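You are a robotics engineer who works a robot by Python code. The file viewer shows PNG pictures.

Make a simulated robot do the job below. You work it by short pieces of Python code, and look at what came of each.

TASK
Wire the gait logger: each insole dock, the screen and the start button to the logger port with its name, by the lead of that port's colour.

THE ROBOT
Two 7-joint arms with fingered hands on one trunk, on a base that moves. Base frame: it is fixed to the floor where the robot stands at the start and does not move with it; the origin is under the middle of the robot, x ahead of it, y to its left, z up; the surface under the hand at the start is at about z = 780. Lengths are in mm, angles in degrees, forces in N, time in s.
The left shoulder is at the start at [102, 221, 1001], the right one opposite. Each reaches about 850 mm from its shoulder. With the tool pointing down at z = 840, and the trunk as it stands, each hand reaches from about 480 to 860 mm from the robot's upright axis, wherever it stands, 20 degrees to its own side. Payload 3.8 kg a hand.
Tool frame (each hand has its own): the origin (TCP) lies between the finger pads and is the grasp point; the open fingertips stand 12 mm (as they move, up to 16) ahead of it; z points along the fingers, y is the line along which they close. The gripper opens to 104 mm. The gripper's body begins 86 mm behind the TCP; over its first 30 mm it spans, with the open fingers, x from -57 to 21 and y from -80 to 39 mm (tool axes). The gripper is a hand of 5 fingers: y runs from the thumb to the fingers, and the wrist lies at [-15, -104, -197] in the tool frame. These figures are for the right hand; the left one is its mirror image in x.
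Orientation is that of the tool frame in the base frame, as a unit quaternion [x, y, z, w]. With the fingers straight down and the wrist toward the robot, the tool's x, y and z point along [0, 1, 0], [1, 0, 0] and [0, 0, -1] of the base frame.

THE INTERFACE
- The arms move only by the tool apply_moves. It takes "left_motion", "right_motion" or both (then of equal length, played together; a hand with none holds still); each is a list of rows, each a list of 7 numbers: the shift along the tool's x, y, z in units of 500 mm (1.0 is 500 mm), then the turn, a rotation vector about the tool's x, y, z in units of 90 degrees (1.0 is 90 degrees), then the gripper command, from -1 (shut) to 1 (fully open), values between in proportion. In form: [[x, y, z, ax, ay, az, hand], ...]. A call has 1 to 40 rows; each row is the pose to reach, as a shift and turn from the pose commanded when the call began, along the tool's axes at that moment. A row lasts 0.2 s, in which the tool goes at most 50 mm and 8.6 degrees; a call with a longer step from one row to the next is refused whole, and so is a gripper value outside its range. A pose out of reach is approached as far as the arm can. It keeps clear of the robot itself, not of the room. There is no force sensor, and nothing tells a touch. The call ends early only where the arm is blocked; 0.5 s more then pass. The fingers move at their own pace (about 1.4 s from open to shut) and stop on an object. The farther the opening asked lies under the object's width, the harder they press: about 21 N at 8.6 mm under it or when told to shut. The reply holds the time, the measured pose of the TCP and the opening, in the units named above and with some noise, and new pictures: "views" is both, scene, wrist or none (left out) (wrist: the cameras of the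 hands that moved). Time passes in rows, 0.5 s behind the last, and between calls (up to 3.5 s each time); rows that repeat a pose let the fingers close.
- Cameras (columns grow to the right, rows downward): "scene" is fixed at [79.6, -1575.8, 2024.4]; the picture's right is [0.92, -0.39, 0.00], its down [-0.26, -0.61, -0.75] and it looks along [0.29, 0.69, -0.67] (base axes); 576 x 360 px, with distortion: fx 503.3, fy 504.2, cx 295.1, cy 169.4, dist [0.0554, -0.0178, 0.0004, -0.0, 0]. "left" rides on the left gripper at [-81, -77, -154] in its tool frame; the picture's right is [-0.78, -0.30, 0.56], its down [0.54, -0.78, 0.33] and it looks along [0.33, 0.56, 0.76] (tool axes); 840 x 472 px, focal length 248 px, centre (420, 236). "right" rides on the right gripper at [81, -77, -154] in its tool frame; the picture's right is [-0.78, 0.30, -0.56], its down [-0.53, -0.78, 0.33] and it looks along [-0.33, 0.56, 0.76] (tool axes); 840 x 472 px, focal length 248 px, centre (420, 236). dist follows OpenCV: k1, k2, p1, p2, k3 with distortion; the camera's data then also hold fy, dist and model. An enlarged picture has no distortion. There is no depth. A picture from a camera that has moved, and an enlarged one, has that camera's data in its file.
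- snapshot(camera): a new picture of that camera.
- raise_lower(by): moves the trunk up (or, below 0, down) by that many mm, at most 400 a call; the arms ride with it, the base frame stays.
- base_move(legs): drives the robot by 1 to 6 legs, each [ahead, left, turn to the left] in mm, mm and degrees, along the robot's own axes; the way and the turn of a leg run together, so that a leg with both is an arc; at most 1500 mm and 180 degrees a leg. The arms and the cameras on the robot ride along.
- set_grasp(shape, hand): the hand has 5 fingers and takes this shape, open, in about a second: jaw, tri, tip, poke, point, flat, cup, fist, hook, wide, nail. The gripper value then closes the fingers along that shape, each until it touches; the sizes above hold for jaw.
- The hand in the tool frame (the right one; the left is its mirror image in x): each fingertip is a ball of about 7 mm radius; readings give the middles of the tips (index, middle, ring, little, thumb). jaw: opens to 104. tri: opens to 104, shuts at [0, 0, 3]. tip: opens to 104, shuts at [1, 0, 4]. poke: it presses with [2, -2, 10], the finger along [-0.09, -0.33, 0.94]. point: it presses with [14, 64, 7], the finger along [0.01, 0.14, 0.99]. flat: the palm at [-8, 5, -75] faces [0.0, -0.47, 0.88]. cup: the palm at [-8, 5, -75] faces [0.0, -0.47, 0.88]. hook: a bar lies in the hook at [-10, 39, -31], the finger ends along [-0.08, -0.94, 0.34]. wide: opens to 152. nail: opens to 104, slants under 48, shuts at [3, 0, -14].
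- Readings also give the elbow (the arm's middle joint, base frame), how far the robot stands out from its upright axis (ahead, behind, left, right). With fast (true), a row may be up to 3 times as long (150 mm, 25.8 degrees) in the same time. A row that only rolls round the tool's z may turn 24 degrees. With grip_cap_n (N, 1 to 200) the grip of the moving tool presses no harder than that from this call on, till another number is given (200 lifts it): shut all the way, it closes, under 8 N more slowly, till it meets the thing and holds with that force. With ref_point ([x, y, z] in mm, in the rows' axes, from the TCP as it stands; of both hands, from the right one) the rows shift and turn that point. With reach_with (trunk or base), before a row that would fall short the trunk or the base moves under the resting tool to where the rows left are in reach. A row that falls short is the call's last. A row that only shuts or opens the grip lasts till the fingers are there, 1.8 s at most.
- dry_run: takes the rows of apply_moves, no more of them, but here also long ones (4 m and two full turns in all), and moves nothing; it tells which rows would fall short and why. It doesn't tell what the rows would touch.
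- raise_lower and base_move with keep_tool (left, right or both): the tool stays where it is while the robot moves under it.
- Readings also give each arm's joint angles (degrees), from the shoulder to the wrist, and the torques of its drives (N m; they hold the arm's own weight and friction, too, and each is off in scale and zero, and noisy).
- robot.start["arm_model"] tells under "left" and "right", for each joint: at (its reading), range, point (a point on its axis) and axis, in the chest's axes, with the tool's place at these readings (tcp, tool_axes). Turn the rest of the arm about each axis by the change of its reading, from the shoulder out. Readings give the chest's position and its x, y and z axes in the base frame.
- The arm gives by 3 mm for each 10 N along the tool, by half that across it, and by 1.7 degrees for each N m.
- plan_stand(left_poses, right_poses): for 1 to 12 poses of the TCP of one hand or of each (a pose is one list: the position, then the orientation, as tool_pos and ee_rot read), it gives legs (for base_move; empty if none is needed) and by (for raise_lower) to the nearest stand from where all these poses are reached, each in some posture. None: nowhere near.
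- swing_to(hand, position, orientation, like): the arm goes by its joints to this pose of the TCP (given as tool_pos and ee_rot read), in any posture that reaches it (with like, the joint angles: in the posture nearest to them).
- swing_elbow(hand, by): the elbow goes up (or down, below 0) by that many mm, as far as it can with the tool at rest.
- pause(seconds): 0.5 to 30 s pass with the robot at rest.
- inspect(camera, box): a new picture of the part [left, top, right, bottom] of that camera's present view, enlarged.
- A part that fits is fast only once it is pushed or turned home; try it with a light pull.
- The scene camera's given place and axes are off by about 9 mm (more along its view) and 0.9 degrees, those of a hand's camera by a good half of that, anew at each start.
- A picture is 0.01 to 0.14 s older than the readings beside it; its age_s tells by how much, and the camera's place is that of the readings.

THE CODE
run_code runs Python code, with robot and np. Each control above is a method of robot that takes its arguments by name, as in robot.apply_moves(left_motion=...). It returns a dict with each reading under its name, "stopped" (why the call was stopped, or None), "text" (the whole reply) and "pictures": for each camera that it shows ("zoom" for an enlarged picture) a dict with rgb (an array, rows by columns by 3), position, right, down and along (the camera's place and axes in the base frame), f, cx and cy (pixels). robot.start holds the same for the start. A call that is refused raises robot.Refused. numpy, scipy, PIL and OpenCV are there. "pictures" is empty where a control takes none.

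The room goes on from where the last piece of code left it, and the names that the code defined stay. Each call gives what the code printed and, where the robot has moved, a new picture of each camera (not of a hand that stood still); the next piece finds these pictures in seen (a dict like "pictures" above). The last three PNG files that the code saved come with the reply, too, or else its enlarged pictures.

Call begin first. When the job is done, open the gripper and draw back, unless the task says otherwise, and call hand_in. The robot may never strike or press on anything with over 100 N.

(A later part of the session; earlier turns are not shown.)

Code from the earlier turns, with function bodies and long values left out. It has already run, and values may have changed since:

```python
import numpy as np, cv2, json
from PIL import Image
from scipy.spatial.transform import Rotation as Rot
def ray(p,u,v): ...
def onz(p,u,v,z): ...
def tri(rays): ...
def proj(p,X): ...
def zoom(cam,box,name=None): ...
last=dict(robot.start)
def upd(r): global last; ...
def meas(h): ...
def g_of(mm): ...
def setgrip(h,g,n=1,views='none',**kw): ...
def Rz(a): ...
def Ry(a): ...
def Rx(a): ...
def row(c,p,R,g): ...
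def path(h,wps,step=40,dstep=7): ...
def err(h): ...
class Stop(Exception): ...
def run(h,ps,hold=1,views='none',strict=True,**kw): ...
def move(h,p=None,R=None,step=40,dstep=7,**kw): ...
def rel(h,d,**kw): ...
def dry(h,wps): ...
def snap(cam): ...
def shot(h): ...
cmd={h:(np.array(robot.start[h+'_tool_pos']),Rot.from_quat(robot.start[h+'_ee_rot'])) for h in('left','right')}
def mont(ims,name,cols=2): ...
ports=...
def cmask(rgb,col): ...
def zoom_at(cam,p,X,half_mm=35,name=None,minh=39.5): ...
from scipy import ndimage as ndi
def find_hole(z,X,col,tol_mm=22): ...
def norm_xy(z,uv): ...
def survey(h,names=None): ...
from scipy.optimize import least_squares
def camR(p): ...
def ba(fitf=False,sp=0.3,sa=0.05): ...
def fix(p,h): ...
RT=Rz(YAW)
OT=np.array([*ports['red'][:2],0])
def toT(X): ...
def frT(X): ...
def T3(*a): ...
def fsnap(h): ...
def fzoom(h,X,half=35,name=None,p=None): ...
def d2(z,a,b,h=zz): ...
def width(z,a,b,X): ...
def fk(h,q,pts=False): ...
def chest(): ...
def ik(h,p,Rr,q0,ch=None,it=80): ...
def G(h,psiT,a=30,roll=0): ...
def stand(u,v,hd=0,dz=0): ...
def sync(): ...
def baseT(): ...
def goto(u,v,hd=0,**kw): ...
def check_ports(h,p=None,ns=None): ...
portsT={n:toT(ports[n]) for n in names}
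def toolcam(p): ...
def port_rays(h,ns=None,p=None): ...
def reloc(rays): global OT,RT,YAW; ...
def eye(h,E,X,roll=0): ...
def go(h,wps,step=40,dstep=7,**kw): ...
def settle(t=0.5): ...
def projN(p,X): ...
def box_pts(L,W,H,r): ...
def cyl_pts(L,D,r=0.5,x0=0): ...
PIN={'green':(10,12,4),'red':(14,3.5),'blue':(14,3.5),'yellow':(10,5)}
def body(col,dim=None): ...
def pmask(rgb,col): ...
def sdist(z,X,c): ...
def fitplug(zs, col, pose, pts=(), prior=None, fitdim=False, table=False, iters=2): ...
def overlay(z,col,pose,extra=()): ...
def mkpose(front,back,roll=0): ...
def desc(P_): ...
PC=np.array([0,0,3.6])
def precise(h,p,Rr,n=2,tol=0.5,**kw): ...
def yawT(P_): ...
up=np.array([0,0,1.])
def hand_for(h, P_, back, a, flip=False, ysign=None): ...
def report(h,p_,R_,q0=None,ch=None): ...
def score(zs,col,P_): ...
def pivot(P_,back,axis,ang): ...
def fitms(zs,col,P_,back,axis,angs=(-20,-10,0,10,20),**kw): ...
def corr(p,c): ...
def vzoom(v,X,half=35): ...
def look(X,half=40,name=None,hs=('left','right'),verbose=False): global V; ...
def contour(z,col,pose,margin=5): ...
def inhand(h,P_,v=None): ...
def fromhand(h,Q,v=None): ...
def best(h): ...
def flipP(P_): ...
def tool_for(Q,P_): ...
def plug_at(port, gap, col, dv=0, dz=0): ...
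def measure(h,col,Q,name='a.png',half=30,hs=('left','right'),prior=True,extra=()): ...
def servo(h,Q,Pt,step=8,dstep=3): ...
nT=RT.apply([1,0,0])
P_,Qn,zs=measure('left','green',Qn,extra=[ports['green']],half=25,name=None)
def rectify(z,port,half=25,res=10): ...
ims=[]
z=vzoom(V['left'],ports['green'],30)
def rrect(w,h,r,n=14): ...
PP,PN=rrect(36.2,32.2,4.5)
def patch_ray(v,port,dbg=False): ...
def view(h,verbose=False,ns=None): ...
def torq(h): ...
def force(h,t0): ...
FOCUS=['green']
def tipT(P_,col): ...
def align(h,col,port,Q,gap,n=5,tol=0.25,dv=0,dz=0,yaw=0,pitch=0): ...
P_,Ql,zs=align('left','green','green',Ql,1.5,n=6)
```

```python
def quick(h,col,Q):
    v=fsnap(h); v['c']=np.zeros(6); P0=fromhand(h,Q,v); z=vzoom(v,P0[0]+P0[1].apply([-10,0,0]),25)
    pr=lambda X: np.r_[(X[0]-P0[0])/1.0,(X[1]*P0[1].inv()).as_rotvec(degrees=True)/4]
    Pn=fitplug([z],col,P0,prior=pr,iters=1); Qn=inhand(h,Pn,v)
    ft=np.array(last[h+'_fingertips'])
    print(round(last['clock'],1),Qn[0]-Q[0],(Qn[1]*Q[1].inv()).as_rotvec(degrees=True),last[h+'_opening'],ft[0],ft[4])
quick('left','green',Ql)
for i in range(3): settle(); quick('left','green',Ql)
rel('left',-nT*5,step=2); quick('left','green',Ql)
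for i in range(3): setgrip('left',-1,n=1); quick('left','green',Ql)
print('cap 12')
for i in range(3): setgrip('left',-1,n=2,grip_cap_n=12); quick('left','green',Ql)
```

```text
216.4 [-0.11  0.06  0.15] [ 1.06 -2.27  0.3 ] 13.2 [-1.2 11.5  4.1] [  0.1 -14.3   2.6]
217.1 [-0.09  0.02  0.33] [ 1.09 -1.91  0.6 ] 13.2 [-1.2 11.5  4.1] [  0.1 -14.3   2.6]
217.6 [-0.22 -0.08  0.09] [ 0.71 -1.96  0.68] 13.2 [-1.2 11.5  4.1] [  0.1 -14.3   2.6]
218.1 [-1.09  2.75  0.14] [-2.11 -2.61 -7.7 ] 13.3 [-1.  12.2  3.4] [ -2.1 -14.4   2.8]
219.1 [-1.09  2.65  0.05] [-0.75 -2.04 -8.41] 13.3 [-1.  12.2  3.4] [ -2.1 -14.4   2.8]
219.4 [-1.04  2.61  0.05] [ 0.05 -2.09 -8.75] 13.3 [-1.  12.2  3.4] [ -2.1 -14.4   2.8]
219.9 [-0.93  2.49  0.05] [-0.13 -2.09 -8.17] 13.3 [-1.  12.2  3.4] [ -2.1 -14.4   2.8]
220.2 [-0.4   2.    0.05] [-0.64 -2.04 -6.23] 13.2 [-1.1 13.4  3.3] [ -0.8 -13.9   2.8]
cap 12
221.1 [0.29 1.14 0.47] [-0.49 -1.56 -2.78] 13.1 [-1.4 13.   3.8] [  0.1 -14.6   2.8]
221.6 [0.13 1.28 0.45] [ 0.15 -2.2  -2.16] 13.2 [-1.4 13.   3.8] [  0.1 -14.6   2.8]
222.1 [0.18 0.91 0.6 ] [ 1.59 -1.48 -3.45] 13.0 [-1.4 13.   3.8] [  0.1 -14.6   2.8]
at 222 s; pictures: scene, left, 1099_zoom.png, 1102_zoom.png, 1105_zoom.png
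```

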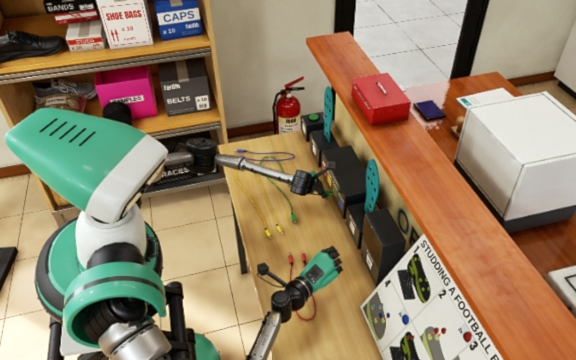

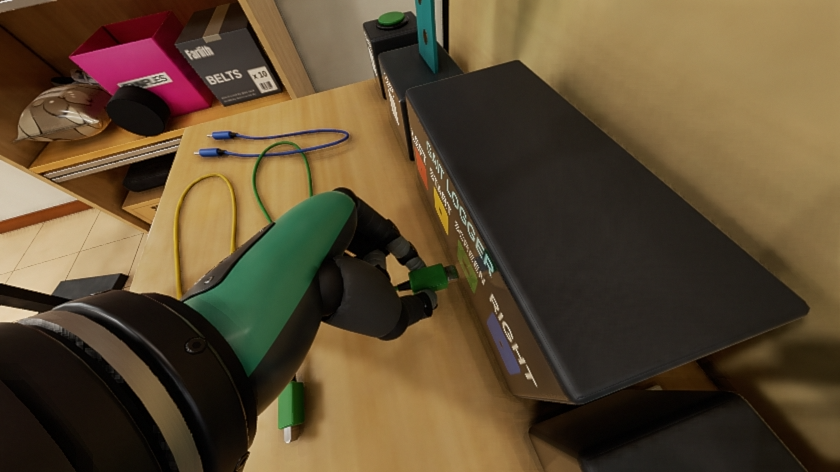

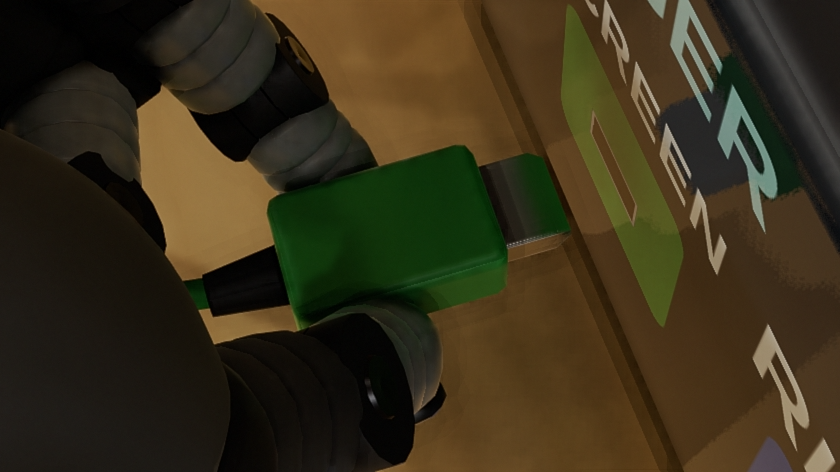

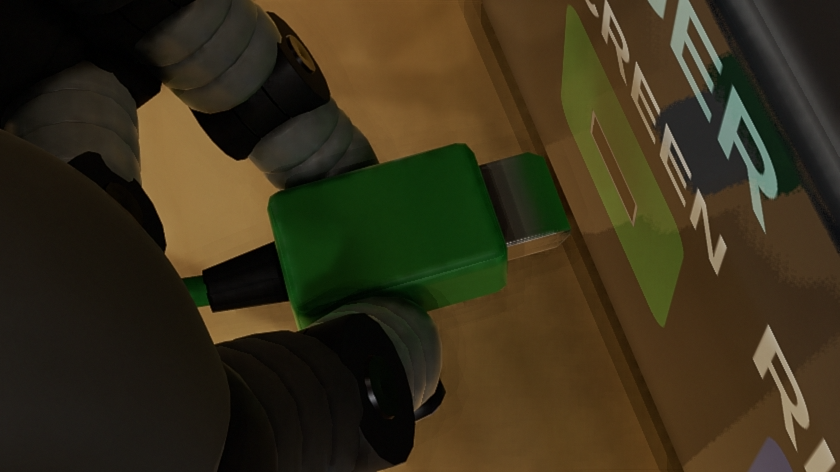

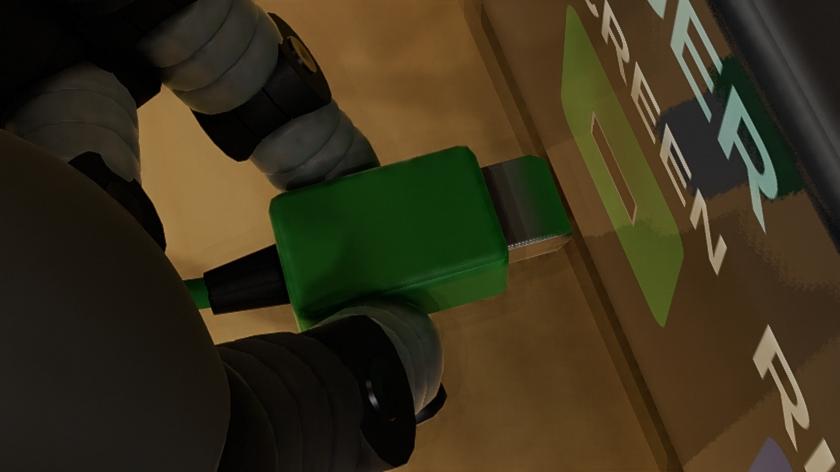

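```python
def series(h,col,Q,n=10,dt=1.0):
    out=[]
    for i in range(n):
        settle(dt); v=fsnap(h); v['c']=np.zeros(6); P0=fromhand(h,Q,v); z=vzoom(v,P0[0]+P0[1].apply([-10,0,0]),25)
        pr=lambda X: np.r_[(X[0]-P0[0])/1.0,(X[1]*P0[1].inv()).as_rotvec(degrees=True)/4]
        Pn=fitplug([z],col,P0,prior=pr,iters=1); Qn=inhand(h,Pn,v)
        out.append(Q[1].inv().apply(Qn[0]+Qn[1].apply([PIN[col][0],0,0])-Q[0])[1])
    print(np.round(out,1),last[h+'_opening']); return z
for cap in(12,16,8):
    setgrip('left',-1,n=2,grip_cap_n=cap); print(cap); z=series('left','green',Ql,10)
setgrip('left',-1,n=2,grip_cap_n=12)
Image.fromarray(z['rgb'][::2,::2]).save('a.png')
```

```text
12
[1.2 2.4 2.5 2.3 2.4 2.  1.4 2.1 2.1 2.1] 12.9
16
[2.8 2.7 2.8 2.7 2.7 2.7 1.7 1.8 2.1 2.1] 13.3
8
[2.1 2.  2.  2.  2.  2.1 2.1 3.1 3.1 1.9] 13.8
at 255 s; pictures: scene, a.png
```

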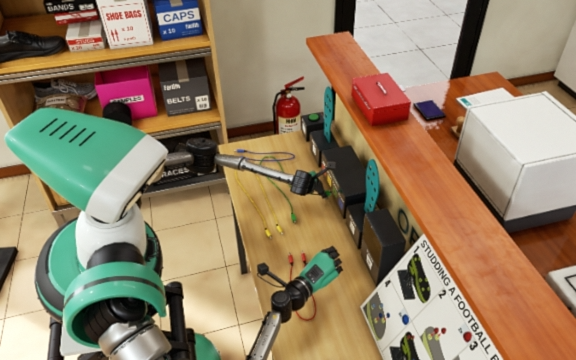

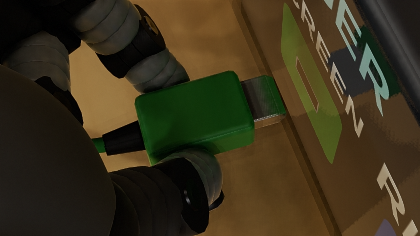

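```python
setgrip('left',-1,n=2,grip_cap_n=16)
_measure=measure
def measure(h,col,Q,name='a.png',half=30,hs=('left','right'),prior=True,extra=(),quiet=False):
    P_=fromhand(h,Q)
    zs=look(P_[0]+P_[1].apply([-6,0,0]),half,hs=hs)
    P0=fromhand(h,Q,V[h])
    pr=(lambda X: np.r_[(X[0]-P0[0])/2.0,(X[1]*P0[1].inv()).as_rotvec(degrees=True)/4]) if prior else None
    Pn=fitplug(zs,col,P0,prior=pr); Qn=inhand(h,Pn)
    t=tipT(Pn,col); 
    if FOCUS: t=t-portsT[FOCUS[0]]
    print('tip',t,desc(Pn).split(']')[1],'sc',round(score(zs,col,Pn),2),[V[k]['nports'] for k in hs],'hand',(Qn[0]-Q[0]).round(1),last[h+'_opening'])
    if name: mont([overlay(z,col,Pn,extra) for z in zs],name)
    return Pn,Qn,zs
P_,Ql,zs=align('left','green','green',Ql,1.5,n=7,tol=0.4)
t0=torq('left'); Qn=Ql; ims=[]
for d in (3.5,2,2):
    rel('left',nT*d,step=1.5); settle()
    P_,Qn,zs=measure('left','green',Qn,name=None,half=25); print('   F',force('left',t0))
mont([z['rgb'] for z in zs],'a.png')
```

```text
tip [-7.47 -2.35 -0.99]  yaw -7.5 pitch -0.9 roll 1.5 sc 0.83 [2, 3] hand [-0.7 -0.2 -0.5] 13.4
tip [ 3.28 -3.58  3.36]  yaw 6.1 pitch 8.5 roll 3.7 sc 0.61 [1, 4] hand [-3.7  1.7 -3.1] 13.6
tip [-6.52  7.07 -3.75]  yaw 0.2 pitch -8.6 roll -8.5 sc 0.86 [1, 4] hand [4.3 1.2 4. ] 13.5
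tip [-2.44 -1.7  -1.8 ]  yaw -0.8 pitch -1.5 roll 1.6 sc 0.83 [2, 3] hand [ 0.1 -0.3  0.1] 13.4
tip [-0.99  0.06  1.09]  yaw -0.2 pitch 0.2 roll 1.1 sc 0.74 [2, 3] hand [-0.3 -0.5 -0.8] 13.4
tip [-1.83 -0.04 -0.5 ]  yaw -0.1 pitch -0.1 roll 0.0 sc 0.77 [2, 3] hand [0.1 0.  0.2] 13.4
tip [-1.52  0.14  0.9 ]  yaw -0.2 pitch -0.1 roll 0.2 sc 0.82 [2, 3] hand [0.1 0.2 0.2] 13.4
aligned [-0.02  0.14  0.9 ] 0.34652178802866995
tip [ 1.15 -0.44  0.7 ]  yaw -1.7 pitch -0.8 roll 0.2 sc 0.69 [2, 3] hand [ 0.2 -0.7 -0.3] 13.4
   F [ 1.8 -0.6  0.3]
tip [ 2.16 -0.4  -0.06]  yaw -1.4 pitch -0.9 roll 1.0 sc 0.76 [2, 3] hand [ 0.3 -0.1  0. ] 12.9
   F [ 3.3 -0.6  0.5]
tip [ 2.87 -0.56  0.17]  yaw -1.8 pitch -0.8 roll 0.2 sc 0.73 [2, 3] hand [ 0.3  0.  -0.1] 13.3
   F [ 5.7 -0.6  0.2]
at 271 s; pictures: scene, left, a.png
```

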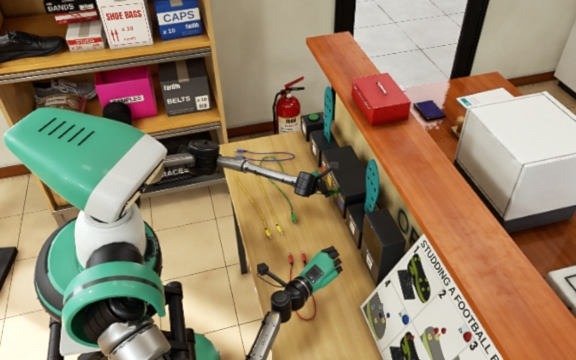

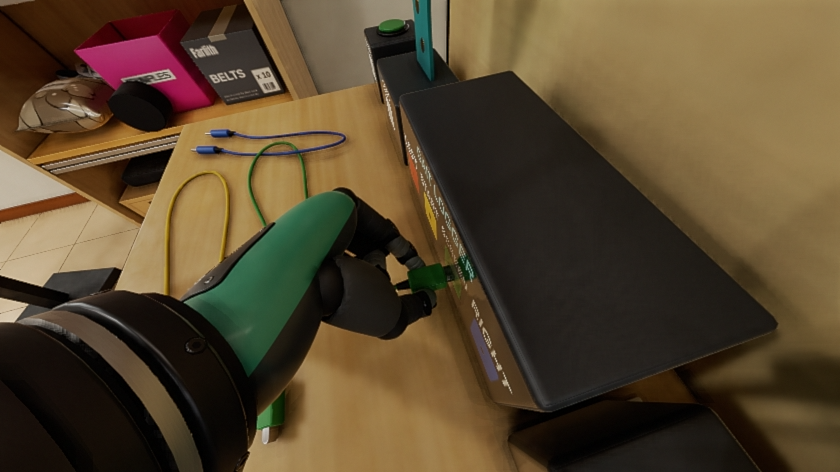

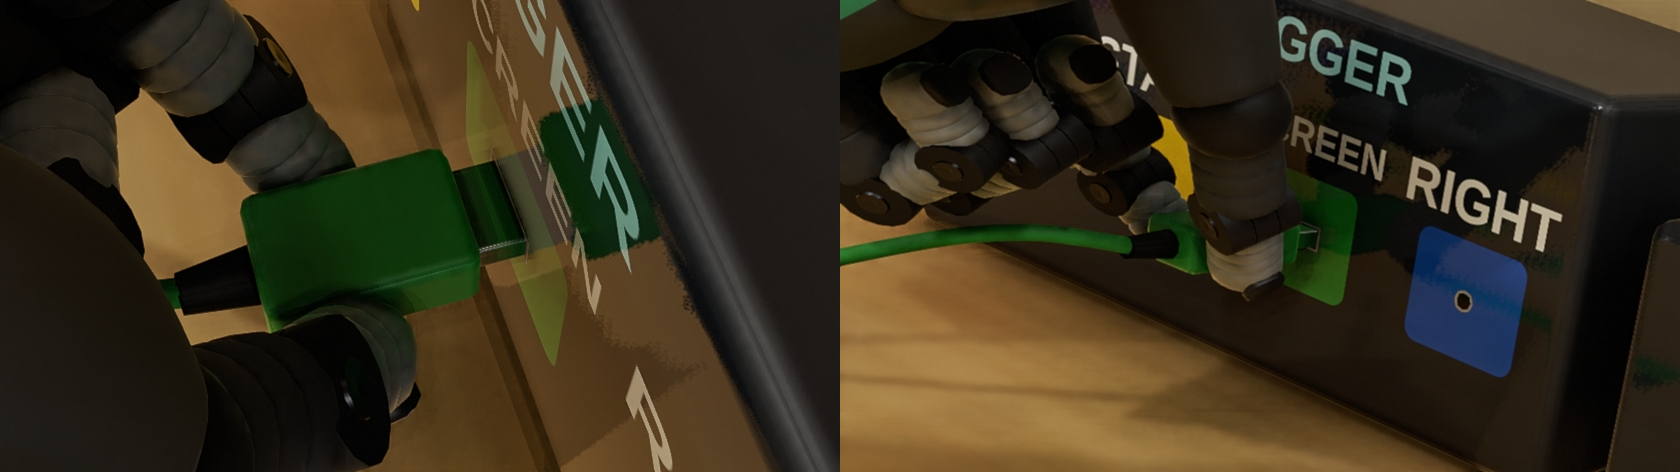

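```python
def push(h,col,Q,t0,n=6,d=2,Fmax=20):
    nT=RT.apply([1,0,0])
    for i in range(n):
        rel(h,nT*d,step=1.0); settle()
        P_,Q,zs=measure(h,col,Q,name=None,half=25); F=force(h,t0); print('   F',F)
        t=tipT(P_,col)-portsT[FOCUS[0]]; a=RT.inv().apply(P_[1].apply([1,0,0]))
        if F[0]>Fmax or t[0]>PIN[col][0]+0.3 or np.hypot(a[1],a[2])>0.13: break
    mont([z['rgb'] for z in zs],'a.png')
    return P_,Q
P_,Qn=push('left','green',Qn,t0,n=5)
```

```text
tip [ 3.64 -0.21  0.52]  yaw -1.3 pitch -0.0 roll 0.8 sc 0.81 [1, 3] hand [0.6 0.7 0.6] 13.3
   F [ 7.2 -1.4  0.7]
tip [ 4.63 -0.74  1.58]  yaw -1.5 pitch 1.8 roll 0.3 sc 0.7 [1, 3] hand [-0.   0.3 -0.5] 13.9
   F [10.3 -2.5  1.3]
tip [ 8.58 -2.3   0.21]  yaw -1.2 pitch 3.5 roll -4.1 sc 0.66 [1, 3] hand [ 0.  -0.1 -0.9] 13.5
   F [12.9 -2.2  1.3]
tip [ 9.13 -0.9   1.82]  yaw -1.5 pitch 2.3 roll 1.7 sc 0.59 [1, 5] hand [-0.2 -0.3  0.6] 13.4
   F [ 9.9 -1.   1.3]
tip [ 9.5  -0.85  1.43]  yaw -1.7 pitch 2.6 roll 1.3 sc 0.61 [1, 3] hand [ 0.9 -0.  -0.6] 13.6
   F [13.9 -1.1  2.2]
at 277 s; pictures: scene, left, a.png
```

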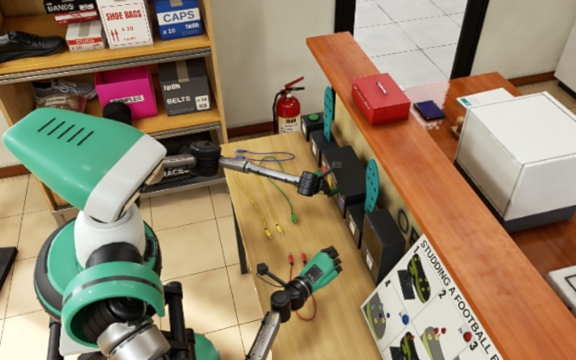

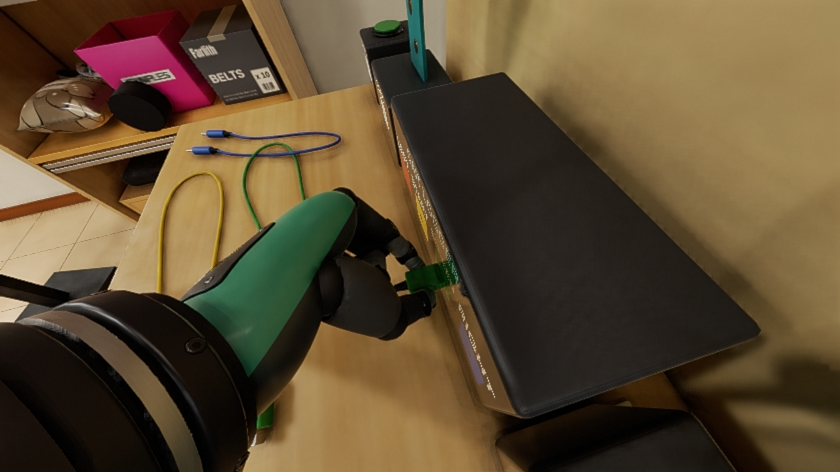

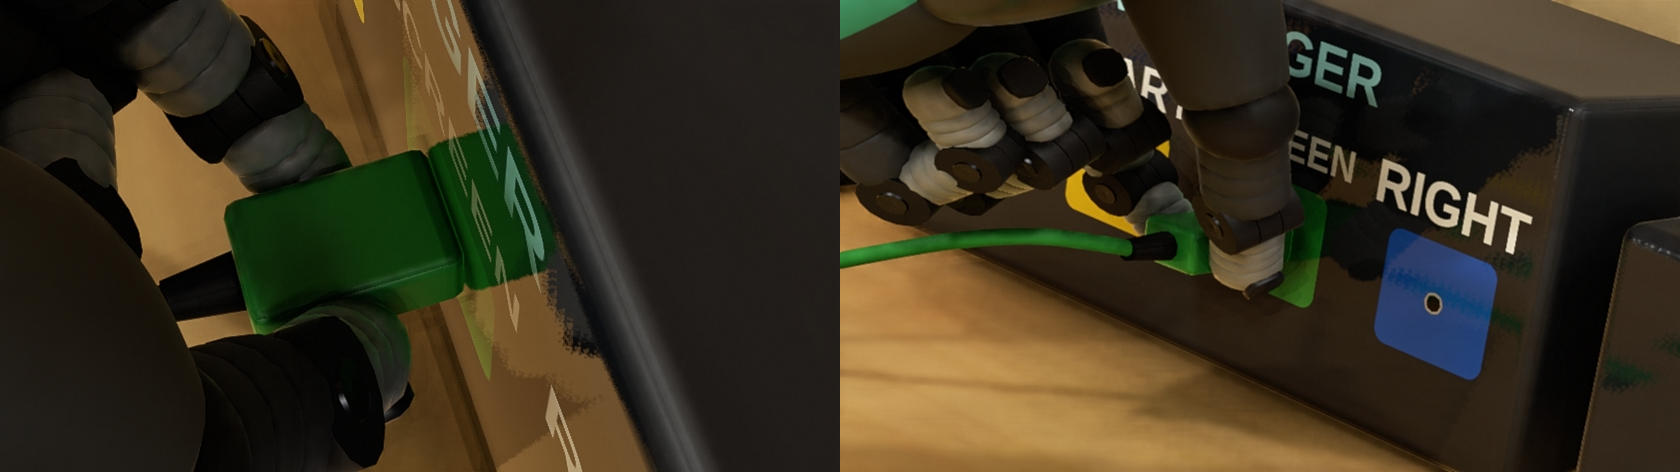

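```python
for d in (-4,-3,-2,-1.5):
    rel('left',nT*d,step=1.5); settle(); F=force('left',t0); print(d,F)
    if F[0]<-2: break
P_,Qn,zs=measure('left','green',Qn,name=None,half=25)
mont(zs,'a.png')
```

```text
-4 [ 5.3 -1.2  2.3]
-3 [-1.1 -1.9  3.4]
-2 [-3.  -2.1  3.2]
tip [ 9.27 -0.06 -0.21]  yaw 2.7 pitch -1.7 roll -2.5 sc 0.58 [1, 3] hand [-2.9  1.1  2.5] 13.2
at 282 s; pictures: scene, left, a.png
```

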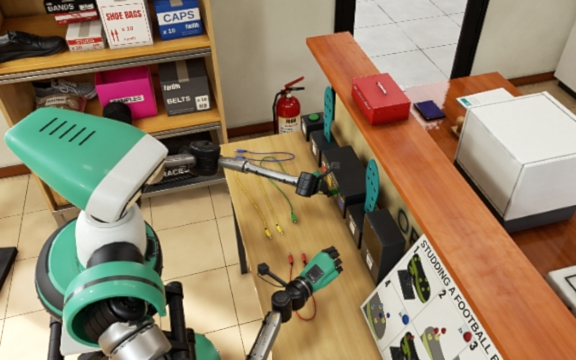

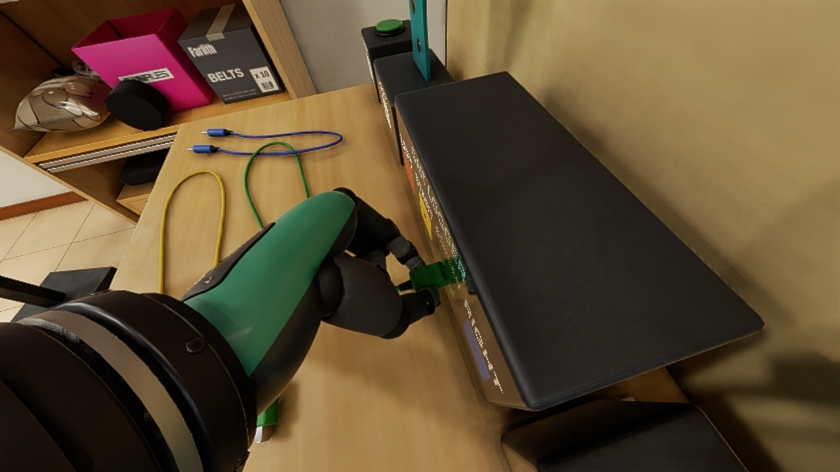

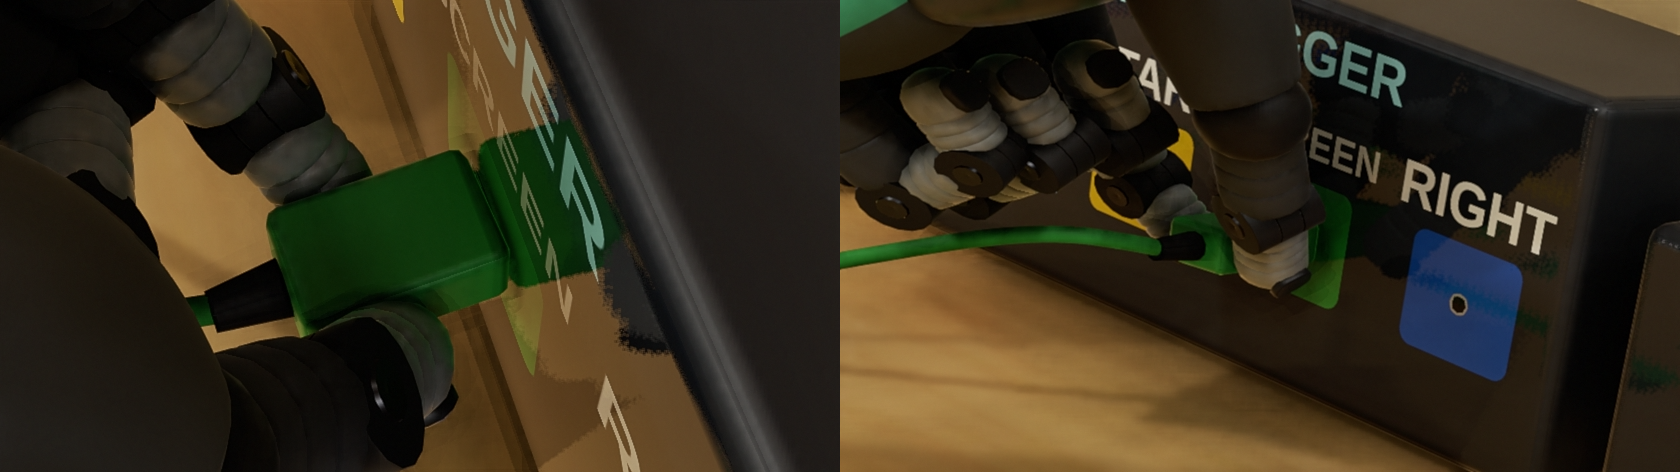

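```python
def release(h,t0,mm=32,again=7,back=4):
    nT=RT.apply([1,0,0])
    if again: rel(h,nT*again,step=1.5); settle(); print('F',force(h,t0))
    if back: rel(h,-nT*back,step=1.5); print('F',force(h,t0))
    setgrip(h,g_of(mm),n=2); print('open',last[h+'_opening'])
    zt=cmd[h][1].apply([0,0,1])
    go(h,[(cmd[h][0]+up*22-nT*6,None),(cmd[h][0]+up*70-nT*55,None)],step=10); settle()
release('left',t0,34)
zs=look(ports['green']-nT*12,30); Pg1=fitplug(zs,'green',plug_at('green',-9,'green')); print(desc(Pg1))
mont([overlay(z,'green',plug_at('green',-9.3,'green')) for z in zs],'a.png')
```

```text
F [ 7.3 -0.7  1.4]
F [ 1.5 -1.6  2. ]
open 34.5
front [  -0.31 -116.32  827.02] yaw 1.0 pitch 3.6 roll 0.1
at 290 s; pictures: scene, left, a.png
```

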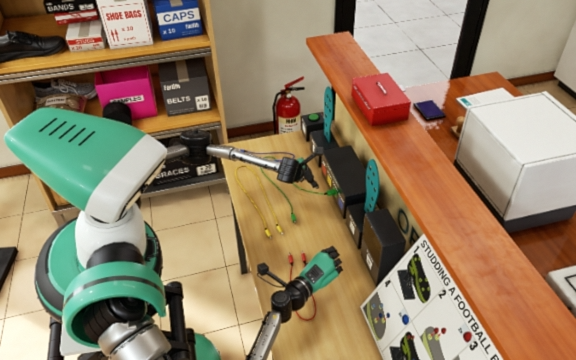

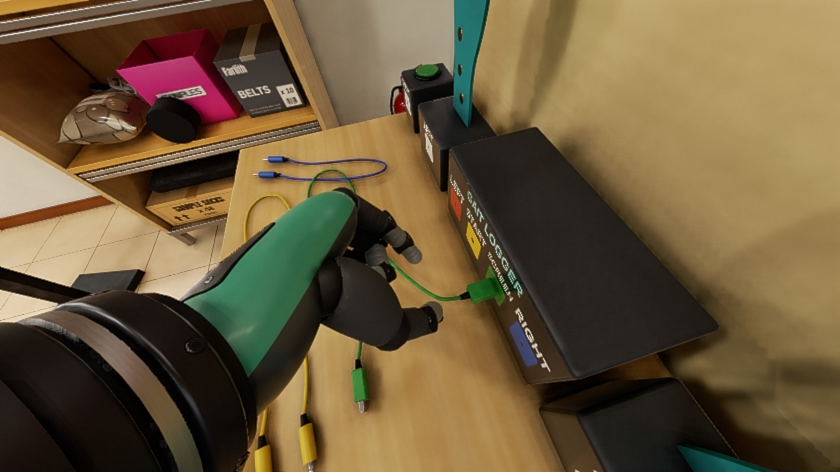

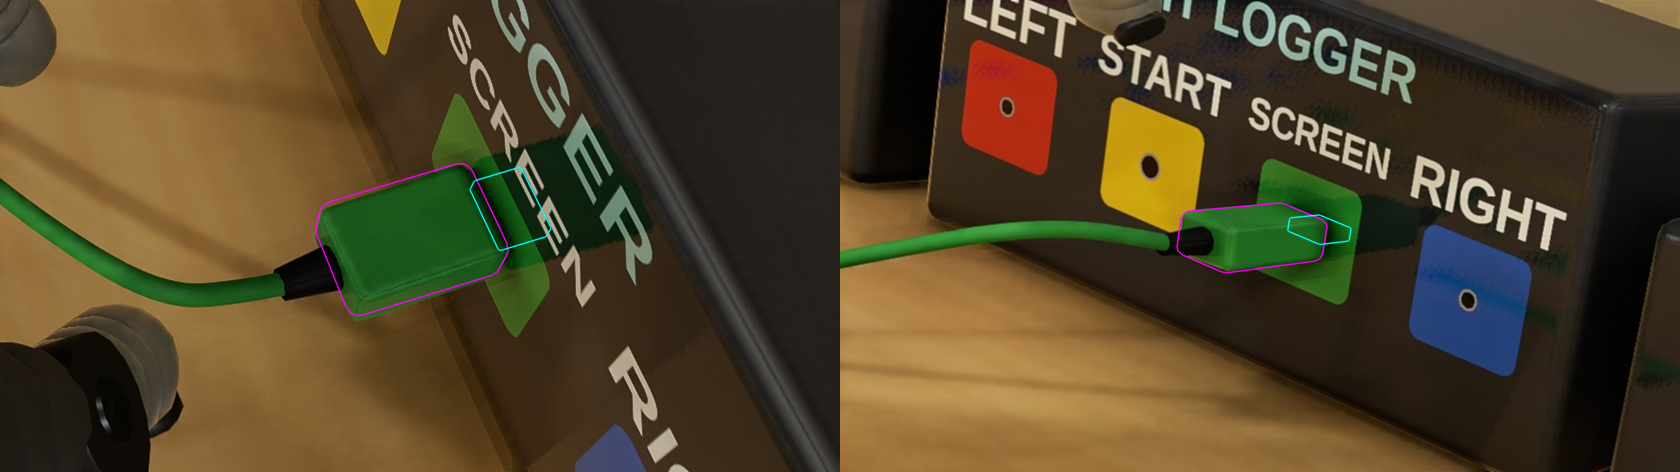

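```python
FOCUS=[]
go('left',[(frT([-170,-90,950]),G('left',-80,10))])
goto(-700,-260); settle()
rays=port_rays('left')
pr_=frT([-160,-215,870]); Rr_=G('right',105,35)
go('right',[(frT([-160,-270,900]),None),(pr_,Rr_)]); settle(); rays+=port_rays('right')
reloc(rays); ZT=779.8+OT[2]
def find_plug(zs,col,k=0):
    # first guess of a plug lying on the table from its colour blob nearest the middle of view k
    z=zs[k]; s=z['f']/((frT([0,0,786])-z['position'])@z['along'])
    m=ndi.binary_opening(pmask(z['rgb'],col),iterations=2); dt=ndi.distance_transform_edt(m)
    core=dt>0.6*dt.max(); lab,n=ndi.label(core); cs=np.array(ndi.center_of_mass(core,lab,range(1,n+1)))
    i=np.argmin(np.hypot(cs[:,0]-236,cs[:,1]-420)); ys,xs=np.where(lab==i+1)
    X=np.array([onz(z,x,y,ZT+(9 if col=='green' else 6)) for x,y in zip(xs[::7],ys[::7])]); c=X.mean(0)
    a=np.linalg.svd(X-c)[2][0]; return c,a
zs=look(frT([-163,-160,789]),40)
c,a=find_plug(zs,'green',0); 
if RT.inv().apply(a)[1]>0: a=-a
g2=fitplug(zs,'green',mkpose(c+a*14,c-a*14,90),iters=3); print(desc(g2),score(zs,'green',g2))
mont([overlay(z,'green',g2) for z in zs],'a.png')
```

```text
base None (array([-700.79, -258.97]), np.float64(-0.6236694314773201))
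reloc [-0.72  0.32 -0.75  0.18] 10 res [1.78 1.48 1.   0.81 0.41 0.38 0.39 0.42 0.43 1.05]
front [-157.24 -174.94  788.72] yaw -90.6 pitch 0.0 roll 89.6 0.8703246732974934
at 297 s; pictures: scene, right, left, a.png
```

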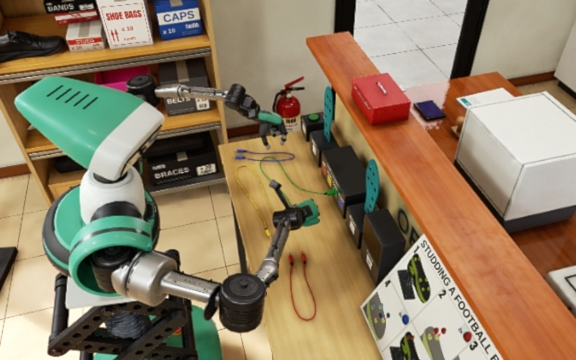

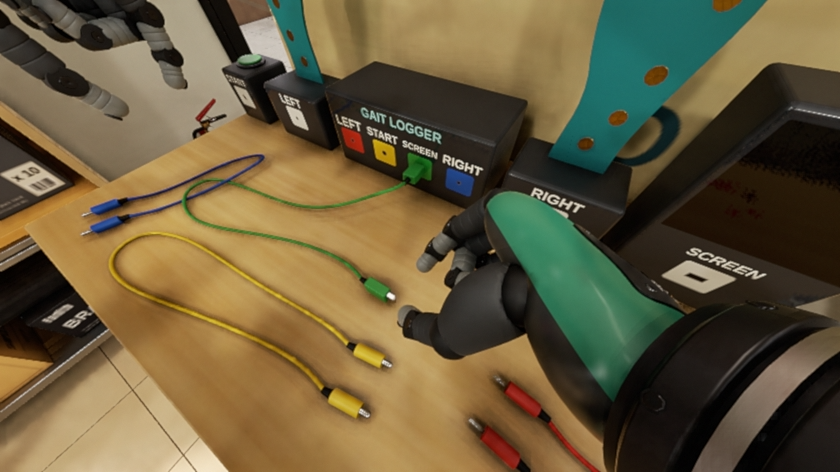

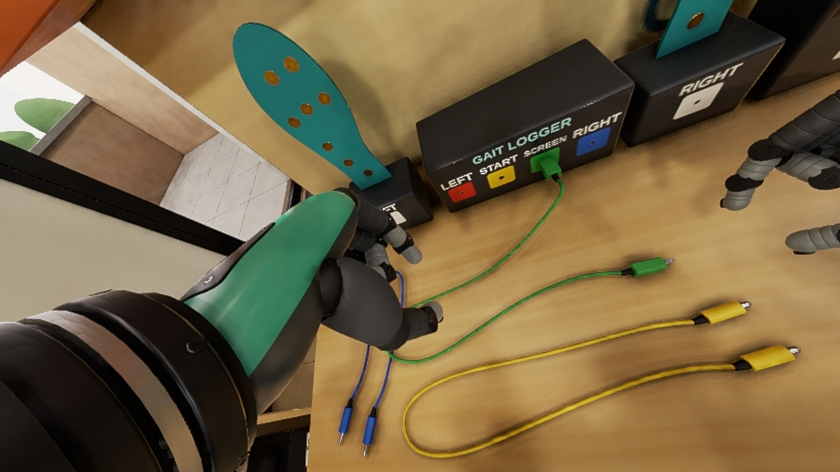

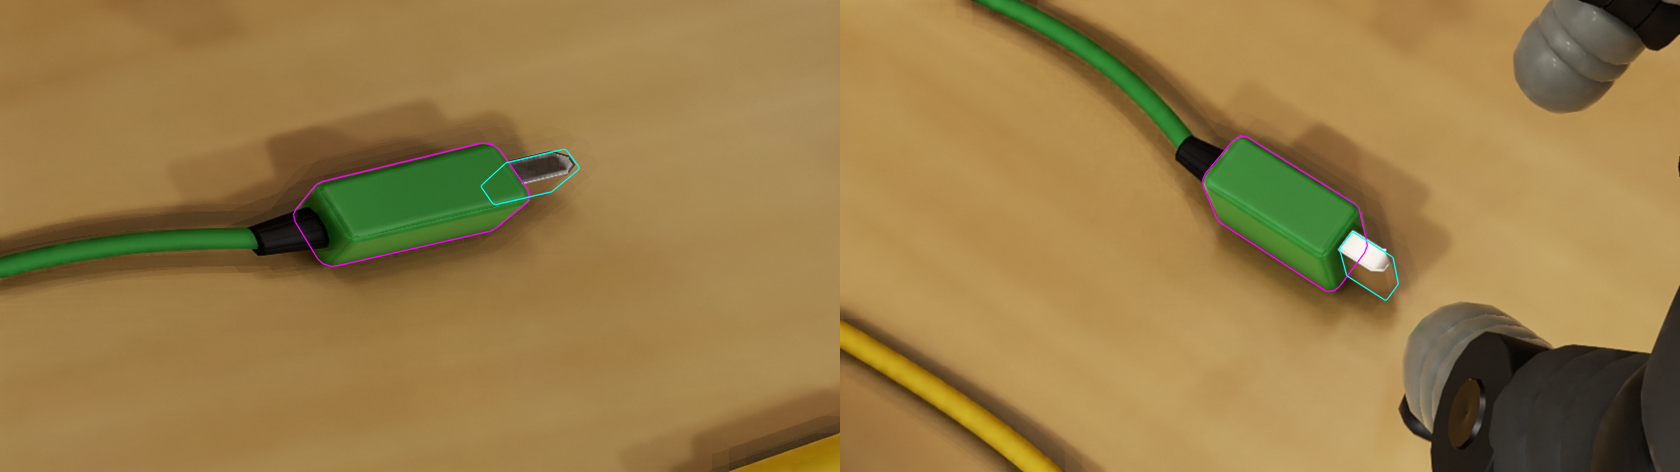

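```python
Rg=G('right',yawT(g2)+180,35)
c=g2[0]+g2[1].apply([-6.5,0,0]); c[2]=ZT+10
tgt=c-Rg.apply(PC)
precise('right',tgt+up*22,Rg,n=1); precise('right',tgt,Rg,step=8,n=1)
r=setgrip('right',g_of(10),n=2,grip_cap_n=15); r=setgrip('right',-1,n=3); print(r['right_opening'])
V={'right':view('right')}; Qr=inhand('right',g2)
rel('right',up*45,step=8); settle()
P_,Qr,zs=measure('right','green',Qr,name=None); ims=[overlay(z,'green',P_) for z in zs]
Rh=G('right',90,35,-60)
go('right',[(frT([-165,-190,880]),None),(frT([-165,-195,900]),Rh)],step=20,dstep=5); settle()
P_=fromhand('right',Qr); P_=flipP(P_); Qr=(Qr[0],Qr[1]*Rx(180)); print(desc(P_))
setgrip('left',g_of(32),n=2)
p_,R_=hand_for('left',P_,20.5,30); zt=R_.apply([0,0,1]); report('left',p_,R_)
assert zt[2]<-0.5
go('left',[(p_-zt*90,R_),(p_-zt*40,R_)],step=25); settle()
P5,Qr,zs=measure('right','green',Qr,name=None); ims+=[overlay(z,'green',P5) for z in zs]
mont(ims,'a.png')
```

```text
precise right 1 [ 0.26 -0.66 -0.17] [-0.11  0.07  0.1 ]
precise right 1 [ 0.23 -0.33 -0.06] [-0.08  0.24  0.13]
10.6
tip [-156.03 -183.85  834.66]  yaw -85.8 pitch 2.7 roll 90.6 sc 0.75 [4, 7] hand [ 0.8 -0.1 -0.5] 8.8
front [-162.83 -196.99  900.3 ] yaw -90.0 pitch 5.5 roll -29.4
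left tcp [-161. -175.  901.] wrist [-172.  -45. 1083.] cam [-143. -150. 1089.] q [ 76.  47. -65.  94.  88. -70.  59.] 0.0 45 elbow [-430.  157. 1045.]
tip [-160.71 -206.4   899.6 ]  yaw -88.7 pitch 6.6 roll -31.5 sc 0.68 [6, 5] hand [-1.   0.1  0.7] 9.4
at 317 s; pictures: scene, right, left, a.png
```

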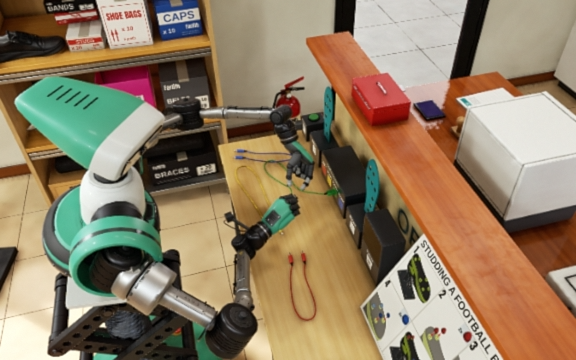

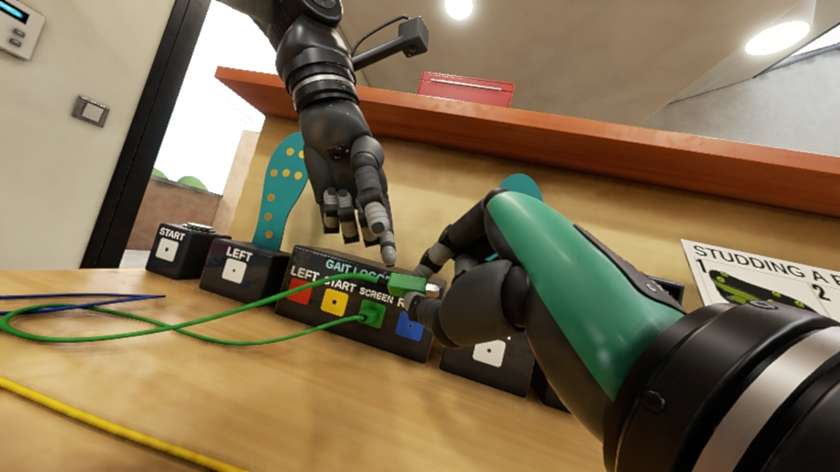

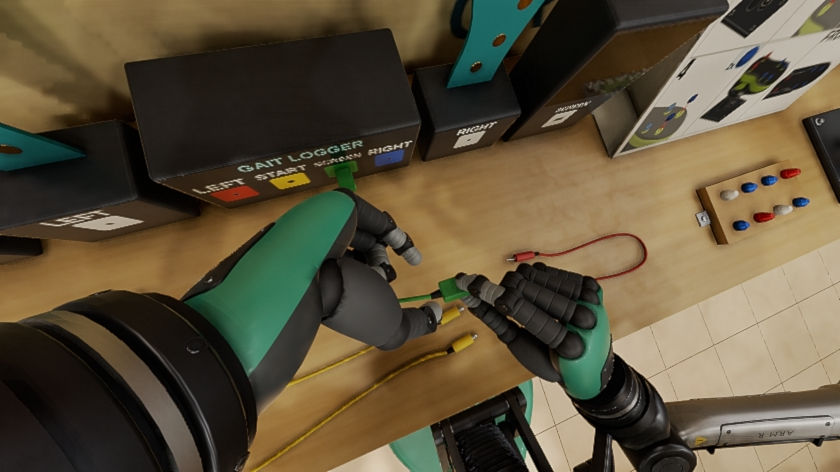

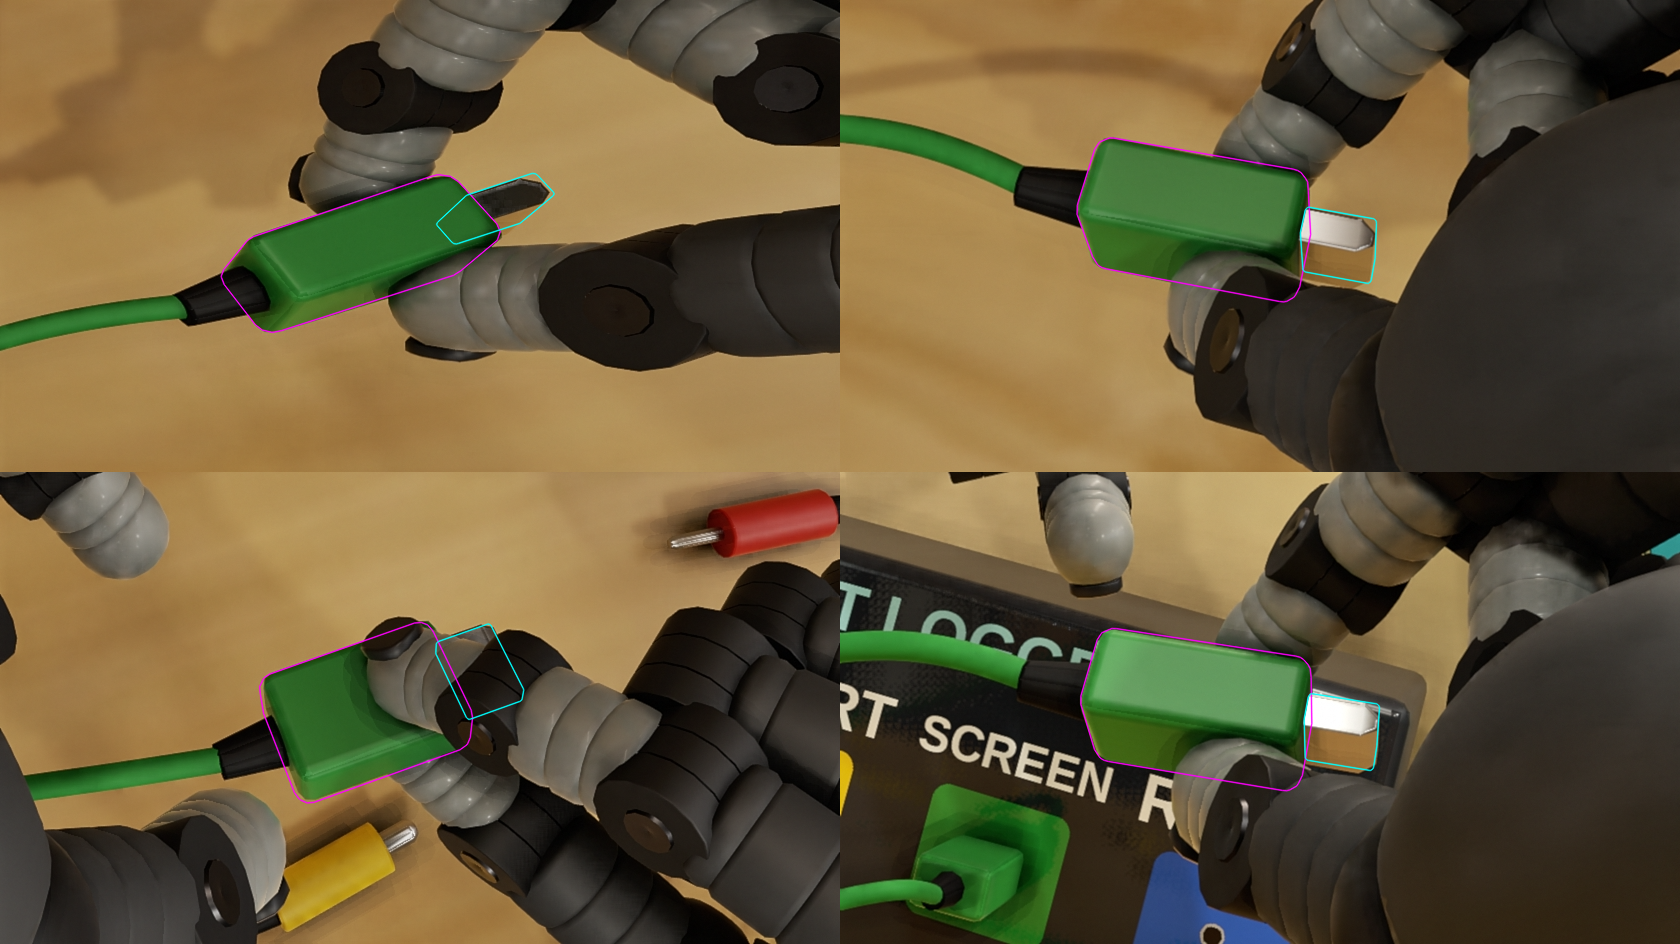

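```python
p_,R_=hand_for('left',P5,20.0,36); zt=R_.apply([0,0,1])
cmd['left']=toolcam(V['left'])
precise('left',p_-zt*15,R_,step=10,n=1); precise('left',p_,R_,step=5,n=1)
P6,Qr,zs=measure('right','green',Qr,name=None)
tp=toolcam(V['left']); ft=np.array(last['left_fingertips'])[[0,4]]; W_=tp[1].apply(ft)+tp[0]
loc=P6[1].inv().apply(W_-P6[0]); print(loc); ims=[overlay(z,'green',P6,W_) for z in zs]
m_=loc.mean(0)
if abs(m_[0]+20)<2.5 and abs(m_[1])<2.5 and abs(m_[2])<2.2:
    r=setgrip('left',g_of(18),n=2,grip_cap_n=12); r=setgrip('left',-1,n=3); print(r['left_opening'])
    setgrip('right',g_of(28),n=2)
    r=setgrip('left',-1,n=2,grip_cap_n=16); print(r['left_opening'])
    zr=cmd['right'][1].apply([0,0,1])
    go('right',[(cmd['right'][0]-zr*35,None)],step=8); settle()
    P7,Ql,zs=measure('left','green',inhand('left',P6),name=None); ims+=[overlay(z,'green',P7) for z in zs]
mont(ims,'a.png')
```

```text
precise left 1 [ 1.14  0.53 -1.05] [-0.27  0.06  0.12]
precise left 1 [ 0.25  0.42 -0.  ] [-0.02  0.02 -0.15]
tip [-161.56 -206.01  898.98]  yaw -89.9 pitch 3.8 roll -32.7 sc 0.65 [5, 5] hand [ 0.6 -0.5 -0.1] 9.8
[[-19.41  23.72  -0.13]
 [-20.12 -23.59  -0.36]]
14.4
14.4
tip [-161.66 -206.93  900.79]  yaw -91.9 pitch 6.1 roll -31.8 sc 0.75 [5, 3] hand [-1.7 -0.6 -0.4] 14.1
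at 329 s; pictures: scene, right, left, a.png
```

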